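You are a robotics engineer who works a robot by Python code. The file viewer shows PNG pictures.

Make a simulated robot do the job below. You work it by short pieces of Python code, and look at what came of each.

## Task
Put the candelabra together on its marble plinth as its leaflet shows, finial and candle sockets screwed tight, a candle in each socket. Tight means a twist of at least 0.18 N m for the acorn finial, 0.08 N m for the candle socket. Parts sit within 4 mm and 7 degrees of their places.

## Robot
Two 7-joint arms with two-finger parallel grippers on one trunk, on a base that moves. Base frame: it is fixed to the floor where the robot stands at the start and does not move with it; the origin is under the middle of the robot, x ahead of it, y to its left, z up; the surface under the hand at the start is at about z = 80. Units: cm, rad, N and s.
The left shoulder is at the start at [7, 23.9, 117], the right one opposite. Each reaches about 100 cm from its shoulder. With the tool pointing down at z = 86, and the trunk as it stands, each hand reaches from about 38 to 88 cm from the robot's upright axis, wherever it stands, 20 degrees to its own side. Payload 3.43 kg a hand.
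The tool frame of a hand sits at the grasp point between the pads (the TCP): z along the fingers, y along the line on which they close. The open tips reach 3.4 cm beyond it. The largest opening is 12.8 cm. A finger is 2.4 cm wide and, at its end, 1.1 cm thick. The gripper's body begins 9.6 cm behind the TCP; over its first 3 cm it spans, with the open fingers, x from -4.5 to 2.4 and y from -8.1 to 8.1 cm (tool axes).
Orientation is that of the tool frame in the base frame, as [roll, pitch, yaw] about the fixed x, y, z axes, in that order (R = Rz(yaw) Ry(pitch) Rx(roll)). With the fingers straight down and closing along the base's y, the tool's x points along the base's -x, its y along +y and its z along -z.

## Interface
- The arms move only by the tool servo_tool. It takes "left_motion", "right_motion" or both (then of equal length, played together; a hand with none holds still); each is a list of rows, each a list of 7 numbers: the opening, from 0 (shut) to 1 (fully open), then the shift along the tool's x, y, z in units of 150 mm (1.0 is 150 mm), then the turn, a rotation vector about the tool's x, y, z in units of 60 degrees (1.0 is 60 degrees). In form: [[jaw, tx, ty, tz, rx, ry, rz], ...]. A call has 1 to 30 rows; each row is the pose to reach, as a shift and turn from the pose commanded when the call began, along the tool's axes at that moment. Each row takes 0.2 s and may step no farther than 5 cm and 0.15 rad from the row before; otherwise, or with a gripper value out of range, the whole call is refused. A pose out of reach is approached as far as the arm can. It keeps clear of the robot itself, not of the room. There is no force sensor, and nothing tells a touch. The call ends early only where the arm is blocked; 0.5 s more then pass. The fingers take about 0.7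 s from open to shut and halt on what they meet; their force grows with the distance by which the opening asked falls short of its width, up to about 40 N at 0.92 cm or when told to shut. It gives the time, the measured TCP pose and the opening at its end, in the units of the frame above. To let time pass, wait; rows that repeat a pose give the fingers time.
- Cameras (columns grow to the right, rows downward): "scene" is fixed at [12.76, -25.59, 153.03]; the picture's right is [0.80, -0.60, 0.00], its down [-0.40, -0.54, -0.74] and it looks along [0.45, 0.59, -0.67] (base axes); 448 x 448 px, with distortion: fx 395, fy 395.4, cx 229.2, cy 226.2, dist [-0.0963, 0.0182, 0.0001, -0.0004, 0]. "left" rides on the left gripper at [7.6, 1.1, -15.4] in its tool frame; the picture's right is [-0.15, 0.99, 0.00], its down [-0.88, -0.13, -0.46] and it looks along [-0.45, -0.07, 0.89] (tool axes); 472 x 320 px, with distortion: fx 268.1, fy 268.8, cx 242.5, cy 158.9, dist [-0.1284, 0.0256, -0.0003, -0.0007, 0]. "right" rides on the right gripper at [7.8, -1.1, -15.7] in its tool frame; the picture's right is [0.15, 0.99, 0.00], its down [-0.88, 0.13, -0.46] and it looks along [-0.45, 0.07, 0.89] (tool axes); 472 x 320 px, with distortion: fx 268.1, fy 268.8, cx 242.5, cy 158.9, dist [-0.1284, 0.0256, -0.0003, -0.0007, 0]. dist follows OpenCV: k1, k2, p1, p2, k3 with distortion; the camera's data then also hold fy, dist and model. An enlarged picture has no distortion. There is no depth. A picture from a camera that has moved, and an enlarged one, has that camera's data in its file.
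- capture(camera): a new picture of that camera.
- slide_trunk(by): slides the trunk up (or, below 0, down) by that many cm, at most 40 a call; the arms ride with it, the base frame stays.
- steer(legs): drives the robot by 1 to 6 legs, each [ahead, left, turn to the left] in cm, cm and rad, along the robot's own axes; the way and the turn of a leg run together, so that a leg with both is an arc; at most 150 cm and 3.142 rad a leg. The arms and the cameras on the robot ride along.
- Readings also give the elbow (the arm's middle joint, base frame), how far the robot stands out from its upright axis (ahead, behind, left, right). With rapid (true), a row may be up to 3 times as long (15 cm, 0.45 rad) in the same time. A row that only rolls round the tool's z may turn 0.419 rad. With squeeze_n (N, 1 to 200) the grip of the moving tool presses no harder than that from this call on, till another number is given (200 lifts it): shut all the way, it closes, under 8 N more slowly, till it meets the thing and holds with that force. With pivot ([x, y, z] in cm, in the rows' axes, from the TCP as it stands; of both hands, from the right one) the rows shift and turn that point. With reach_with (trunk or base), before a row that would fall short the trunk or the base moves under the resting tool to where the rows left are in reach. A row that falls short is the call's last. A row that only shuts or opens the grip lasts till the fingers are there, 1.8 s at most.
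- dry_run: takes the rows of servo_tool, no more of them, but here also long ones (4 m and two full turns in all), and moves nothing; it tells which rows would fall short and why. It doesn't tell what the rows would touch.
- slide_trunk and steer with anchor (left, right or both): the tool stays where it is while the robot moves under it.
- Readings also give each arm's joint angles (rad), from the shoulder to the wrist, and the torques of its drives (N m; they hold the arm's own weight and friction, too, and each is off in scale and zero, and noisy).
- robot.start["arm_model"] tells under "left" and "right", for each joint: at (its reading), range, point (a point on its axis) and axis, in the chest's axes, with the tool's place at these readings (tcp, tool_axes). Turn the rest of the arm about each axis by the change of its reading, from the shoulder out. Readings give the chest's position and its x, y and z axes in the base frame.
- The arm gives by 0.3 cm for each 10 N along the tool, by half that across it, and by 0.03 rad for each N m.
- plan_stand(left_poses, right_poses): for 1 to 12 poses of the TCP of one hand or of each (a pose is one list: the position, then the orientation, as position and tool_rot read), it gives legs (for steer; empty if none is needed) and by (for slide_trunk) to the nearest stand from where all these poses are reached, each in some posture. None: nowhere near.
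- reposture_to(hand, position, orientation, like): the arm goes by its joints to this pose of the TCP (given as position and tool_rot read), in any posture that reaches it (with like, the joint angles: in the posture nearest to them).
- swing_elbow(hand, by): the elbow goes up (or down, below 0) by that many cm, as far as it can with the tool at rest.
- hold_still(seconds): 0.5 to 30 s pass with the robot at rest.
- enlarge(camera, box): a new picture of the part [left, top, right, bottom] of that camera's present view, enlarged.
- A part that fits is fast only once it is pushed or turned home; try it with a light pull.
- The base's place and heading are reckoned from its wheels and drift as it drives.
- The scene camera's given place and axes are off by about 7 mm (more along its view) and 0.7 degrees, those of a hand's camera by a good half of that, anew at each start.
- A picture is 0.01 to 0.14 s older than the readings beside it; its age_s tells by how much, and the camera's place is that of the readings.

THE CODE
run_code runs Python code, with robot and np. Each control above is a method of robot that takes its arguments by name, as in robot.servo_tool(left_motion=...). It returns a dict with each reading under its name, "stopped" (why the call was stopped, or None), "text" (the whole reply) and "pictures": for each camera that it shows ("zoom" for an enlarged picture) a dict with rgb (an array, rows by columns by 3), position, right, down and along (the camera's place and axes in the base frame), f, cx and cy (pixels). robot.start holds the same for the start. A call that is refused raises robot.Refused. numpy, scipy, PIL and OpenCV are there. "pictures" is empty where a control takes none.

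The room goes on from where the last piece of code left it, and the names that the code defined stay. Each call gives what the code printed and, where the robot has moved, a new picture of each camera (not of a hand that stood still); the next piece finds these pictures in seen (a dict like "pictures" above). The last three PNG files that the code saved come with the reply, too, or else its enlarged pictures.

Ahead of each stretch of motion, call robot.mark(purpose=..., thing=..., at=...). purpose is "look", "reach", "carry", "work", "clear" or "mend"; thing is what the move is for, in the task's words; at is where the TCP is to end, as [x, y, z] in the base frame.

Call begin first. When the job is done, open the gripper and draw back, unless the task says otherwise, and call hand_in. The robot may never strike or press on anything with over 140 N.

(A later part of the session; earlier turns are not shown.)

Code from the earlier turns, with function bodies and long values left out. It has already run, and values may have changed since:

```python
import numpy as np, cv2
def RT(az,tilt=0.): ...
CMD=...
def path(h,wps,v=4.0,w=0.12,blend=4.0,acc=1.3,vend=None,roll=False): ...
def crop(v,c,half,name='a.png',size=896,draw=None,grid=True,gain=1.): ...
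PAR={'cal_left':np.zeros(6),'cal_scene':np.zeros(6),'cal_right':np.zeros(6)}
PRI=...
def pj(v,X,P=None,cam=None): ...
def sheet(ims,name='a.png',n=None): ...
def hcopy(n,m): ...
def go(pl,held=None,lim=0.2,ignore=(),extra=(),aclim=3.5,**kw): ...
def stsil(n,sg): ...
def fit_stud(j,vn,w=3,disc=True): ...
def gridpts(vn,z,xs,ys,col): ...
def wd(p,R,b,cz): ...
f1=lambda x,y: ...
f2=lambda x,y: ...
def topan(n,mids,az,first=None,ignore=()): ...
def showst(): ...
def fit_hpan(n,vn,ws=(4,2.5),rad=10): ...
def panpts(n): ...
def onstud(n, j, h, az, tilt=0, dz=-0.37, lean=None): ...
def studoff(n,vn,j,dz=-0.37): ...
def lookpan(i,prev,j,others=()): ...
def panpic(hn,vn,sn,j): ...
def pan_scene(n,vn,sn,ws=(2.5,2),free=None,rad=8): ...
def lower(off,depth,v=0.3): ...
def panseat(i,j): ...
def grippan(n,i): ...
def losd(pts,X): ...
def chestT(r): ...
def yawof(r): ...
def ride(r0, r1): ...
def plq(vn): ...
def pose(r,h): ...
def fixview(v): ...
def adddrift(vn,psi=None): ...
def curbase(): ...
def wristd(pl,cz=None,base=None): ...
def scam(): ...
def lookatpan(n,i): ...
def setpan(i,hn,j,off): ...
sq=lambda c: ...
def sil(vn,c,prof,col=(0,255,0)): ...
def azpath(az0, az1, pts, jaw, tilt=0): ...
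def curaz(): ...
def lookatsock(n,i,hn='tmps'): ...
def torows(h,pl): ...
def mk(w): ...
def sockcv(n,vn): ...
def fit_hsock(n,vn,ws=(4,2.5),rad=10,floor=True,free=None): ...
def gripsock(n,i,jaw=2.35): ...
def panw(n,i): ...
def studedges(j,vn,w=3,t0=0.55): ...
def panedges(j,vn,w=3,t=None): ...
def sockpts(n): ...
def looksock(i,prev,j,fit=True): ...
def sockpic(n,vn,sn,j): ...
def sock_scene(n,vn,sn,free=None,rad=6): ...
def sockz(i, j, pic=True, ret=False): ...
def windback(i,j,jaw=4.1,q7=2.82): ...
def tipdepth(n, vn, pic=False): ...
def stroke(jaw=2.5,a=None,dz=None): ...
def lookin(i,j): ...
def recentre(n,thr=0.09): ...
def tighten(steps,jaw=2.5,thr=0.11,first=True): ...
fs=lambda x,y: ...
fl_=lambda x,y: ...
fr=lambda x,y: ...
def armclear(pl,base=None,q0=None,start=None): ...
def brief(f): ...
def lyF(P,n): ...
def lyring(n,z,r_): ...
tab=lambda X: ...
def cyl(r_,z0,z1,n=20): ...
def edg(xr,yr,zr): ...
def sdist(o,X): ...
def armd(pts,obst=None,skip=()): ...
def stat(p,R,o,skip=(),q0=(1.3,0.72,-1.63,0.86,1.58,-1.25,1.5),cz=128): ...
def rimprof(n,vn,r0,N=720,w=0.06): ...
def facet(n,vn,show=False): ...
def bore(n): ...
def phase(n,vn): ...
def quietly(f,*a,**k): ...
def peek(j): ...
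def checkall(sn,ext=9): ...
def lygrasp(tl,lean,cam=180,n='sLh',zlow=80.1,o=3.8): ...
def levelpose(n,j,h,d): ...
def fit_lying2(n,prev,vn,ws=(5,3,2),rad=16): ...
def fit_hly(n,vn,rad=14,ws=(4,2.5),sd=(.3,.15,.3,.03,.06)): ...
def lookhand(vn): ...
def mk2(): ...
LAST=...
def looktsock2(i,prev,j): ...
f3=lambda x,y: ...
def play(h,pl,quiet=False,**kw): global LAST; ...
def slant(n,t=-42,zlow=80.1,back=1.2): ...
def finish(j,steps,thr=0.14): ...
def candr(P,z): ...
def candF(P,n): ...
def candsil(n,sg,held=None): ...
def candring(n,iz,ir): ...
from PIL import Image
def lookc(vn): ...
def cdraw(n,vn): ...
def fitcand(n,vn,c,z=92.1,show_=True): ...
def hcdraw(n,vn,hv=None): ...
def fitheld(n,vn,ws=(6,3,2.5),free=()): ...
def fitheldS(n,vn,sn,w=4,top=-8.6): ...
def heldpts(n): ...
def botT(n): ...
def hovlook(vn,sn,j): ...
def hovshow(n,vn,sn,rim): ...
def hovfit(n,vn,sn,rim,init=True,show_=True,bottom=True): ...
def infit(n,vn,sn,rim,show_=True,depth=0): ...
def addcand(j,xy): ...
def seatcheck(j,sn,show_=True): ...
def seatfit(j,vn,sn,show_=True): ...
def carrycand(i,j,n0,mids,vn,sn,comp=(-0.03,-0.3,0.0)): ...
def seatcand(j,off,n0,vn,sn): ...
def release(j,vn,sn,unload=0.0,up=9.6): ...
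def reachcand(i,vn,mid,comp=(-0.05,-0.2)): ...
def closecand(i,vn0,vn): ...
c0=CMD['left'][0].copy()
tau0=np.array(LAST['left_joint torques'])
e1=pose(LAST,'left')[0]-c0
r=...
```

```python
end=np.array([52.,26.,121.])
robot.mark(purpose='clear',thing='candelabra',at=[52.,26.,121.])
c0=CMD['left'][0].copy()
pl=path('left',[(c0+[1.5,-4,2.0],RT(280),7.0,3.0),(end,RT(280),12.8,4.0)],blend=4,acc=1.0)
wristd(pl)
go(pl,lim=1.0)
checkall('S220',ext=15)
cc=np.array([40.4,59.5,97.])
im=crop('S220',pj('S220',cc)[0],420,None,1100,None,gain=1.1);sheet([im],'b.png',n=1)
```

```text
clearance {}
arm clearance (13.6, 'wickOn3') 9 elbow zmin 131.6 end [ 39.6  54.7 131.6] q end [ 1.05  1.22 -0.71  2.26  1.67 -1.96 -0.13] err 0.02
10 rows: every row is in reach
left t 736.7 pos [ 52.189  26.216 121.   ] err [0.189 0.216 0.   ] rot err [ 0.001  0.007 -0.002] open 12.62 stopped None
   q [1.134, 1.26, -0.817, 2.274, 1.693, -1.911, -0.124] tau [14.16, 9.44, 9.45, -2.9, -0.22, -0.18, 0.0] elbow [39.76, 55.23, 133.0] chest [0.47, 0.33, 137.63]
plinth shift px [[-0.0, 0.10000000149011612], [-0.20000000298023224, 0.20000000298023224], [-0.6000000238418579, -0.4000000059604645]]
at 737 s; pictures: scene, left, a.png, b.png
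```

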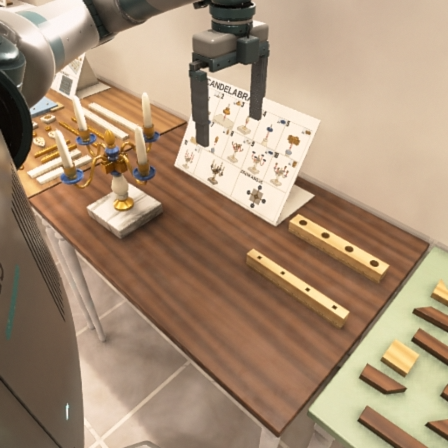

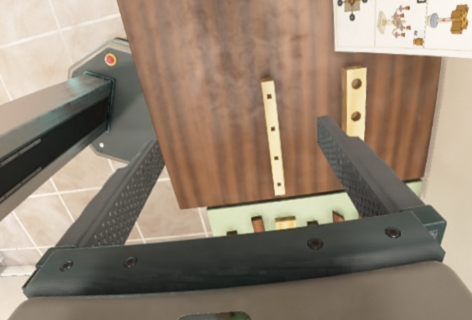

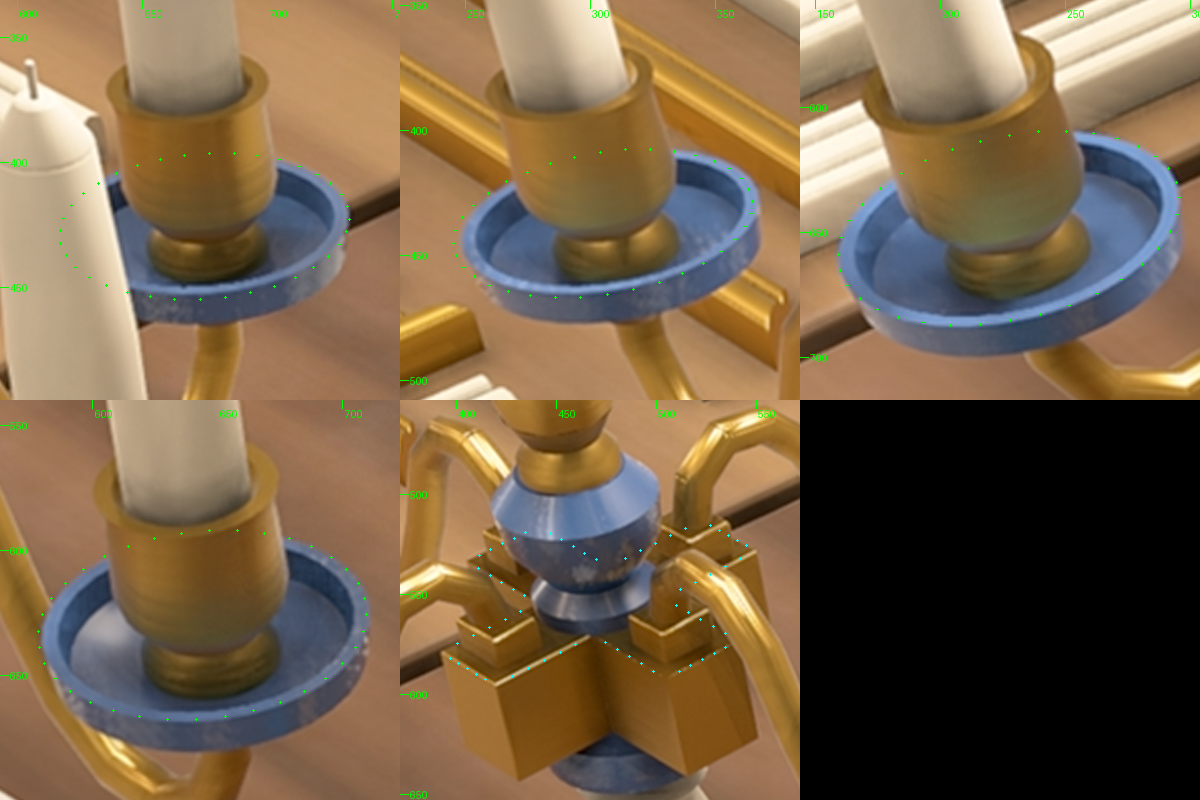

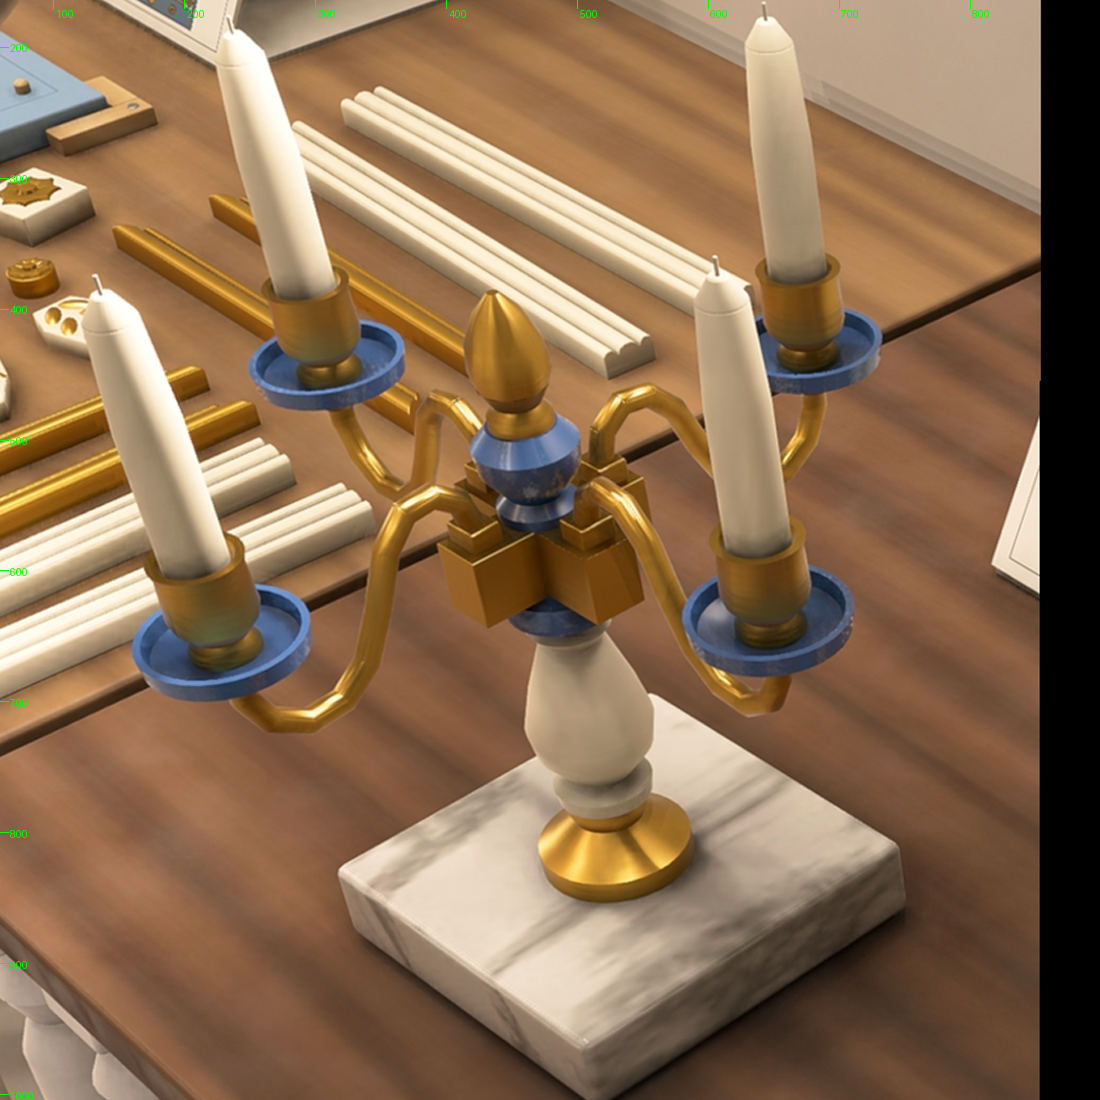

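```python
a=Image.fromarray(robot.start['pictures']['scene']['rgb']).resize((700,700),Image.LANCZOS)
b=Image.fromarray(robot.capture(camera='scene')['pictures']['scene']['rgb']).resize((700,700),Image.LANCZOS)
im=Image.new('RGB',(1400,700));im.paste(a,(0,0));im.paste(b,(700,0));im.save('a.png')
z1=Image.fromarray(robot.enlarge(camera='scene',box=[196,152,236,192])['pictures']['zoom']['rgb']).resize((600,600),Image.LANCZOS)
z2=Image.fromarray(robot.enlarge(camera='scene',box=[234,168,284,218])['pictures']['zoom']['rgb']).resize((600,600),Image.LANCZOS)
im=Image.new('RGB',(1200,600));im.paste(z1,(0,0));im.paste(z2,(600,0));im.save('b.png')
for j in range(4):print(j,PAR['cOn%d'%j].round(3),PAR['rim%d'%j].round(2))
print(LAST['text'])
```

```text
0 [ 52.417  62.319 111.866  -0.006   0.022] [ 52.22  62.26 102.75]
1 [ 37.69   71.569 111.785  -0.02   -0.003] [ 37.73  71.39 102.76]
2 [ 28.442  56.939 111.845  -0.021  -0.017] [ 28.64  56.92 102.75]
3 [ 43.197  47.589 111.882   0.018   0.007] [ 43.14  47.79 102.74]
time: 736.7
left_position: [52.27, 25.68, 121.0]
left_tool_rot: [-3.135, -0.002, 1.731]
left_opening: 12.62
left_joint angles: [1.134, 1.26, -0.817, 2.274, 1.693, -1.911, -0.124]
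left_joint torques: [14.16, 9.44, 9.45, -2.9, -0.22, -0.18, 0.0]
left_elbow: [39.76, 55.23, 133.0]
right_position: [26.89, -41.48, 130.68]
right_tool_rot: [3.142, -0.001, 2.493]
right_opening: 12.8
right_joint angles: [1.829, 1.164, -1.278, 2.372, -1.105, 1.85, -1.501]
right_joint torques: [13.64, -4.79, 8.92, -4.2, -0.02, 0.13, 0.03]
right_elbow: [6.67, -66.48, 143.55]
left joints allow a turn about the tool's z of: [2.793, -3.142]
trunk travel left (down, up): [-85.6, 8.4]
robot x, y, heading: [0.26, 0.05, -0.297]
stands out: [50.1, 29.9, 72.2, 69.3]
chest position: [0.47, 0.33, 137.63]
chest axes: [[0.9554, -0.2952, -0.0027], [0.2952, 0.9554, -0.0003], [0.0027, -0.0005, 1.0]]
at 737 s; pictures: a.png, b.png
```

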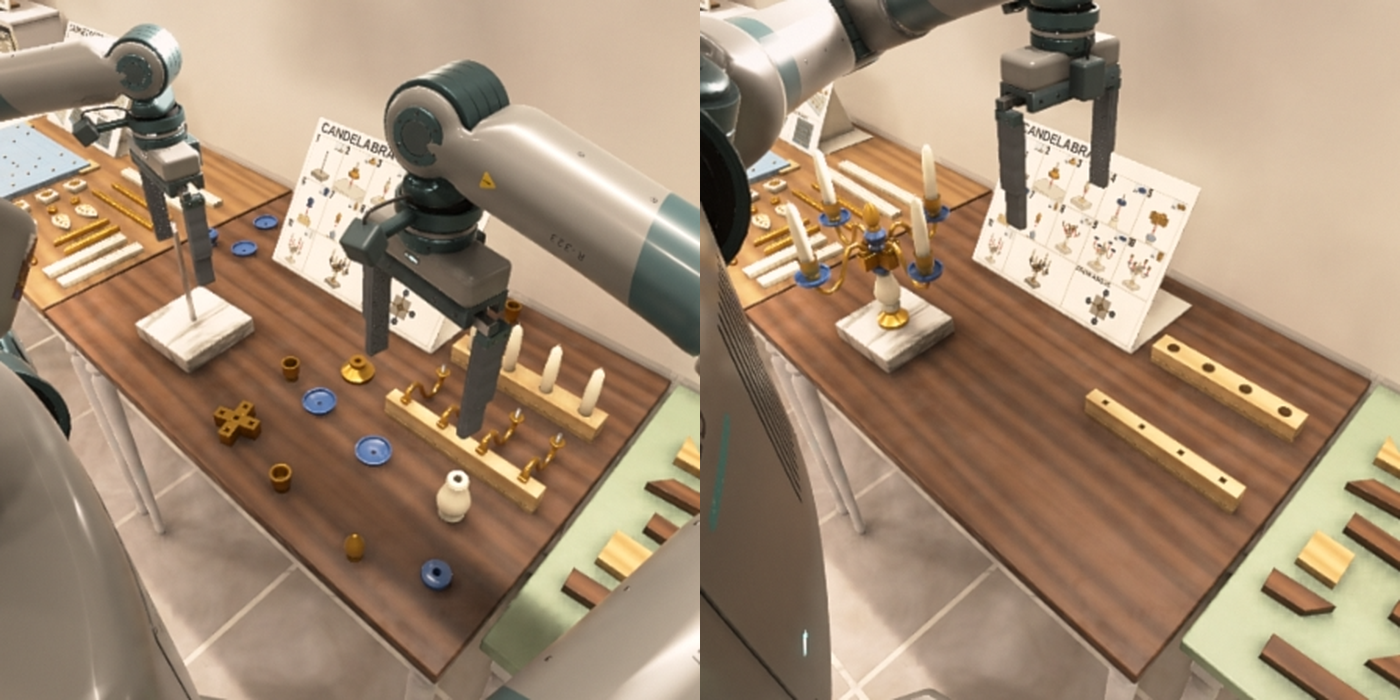

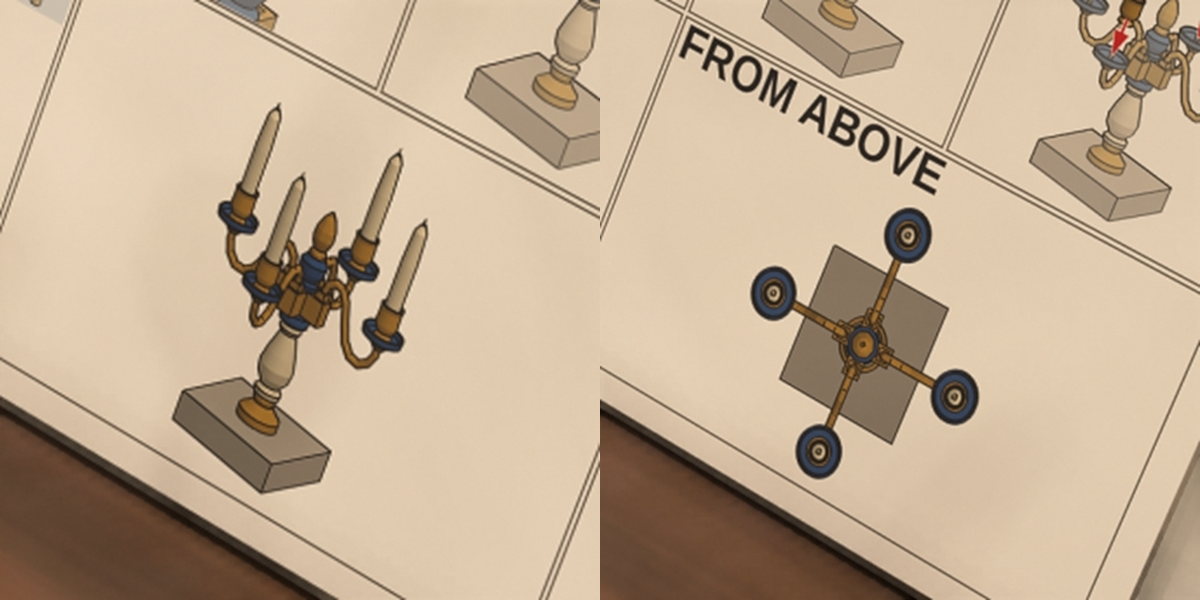

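Request:
hand_in()

```text
Handed in.
```

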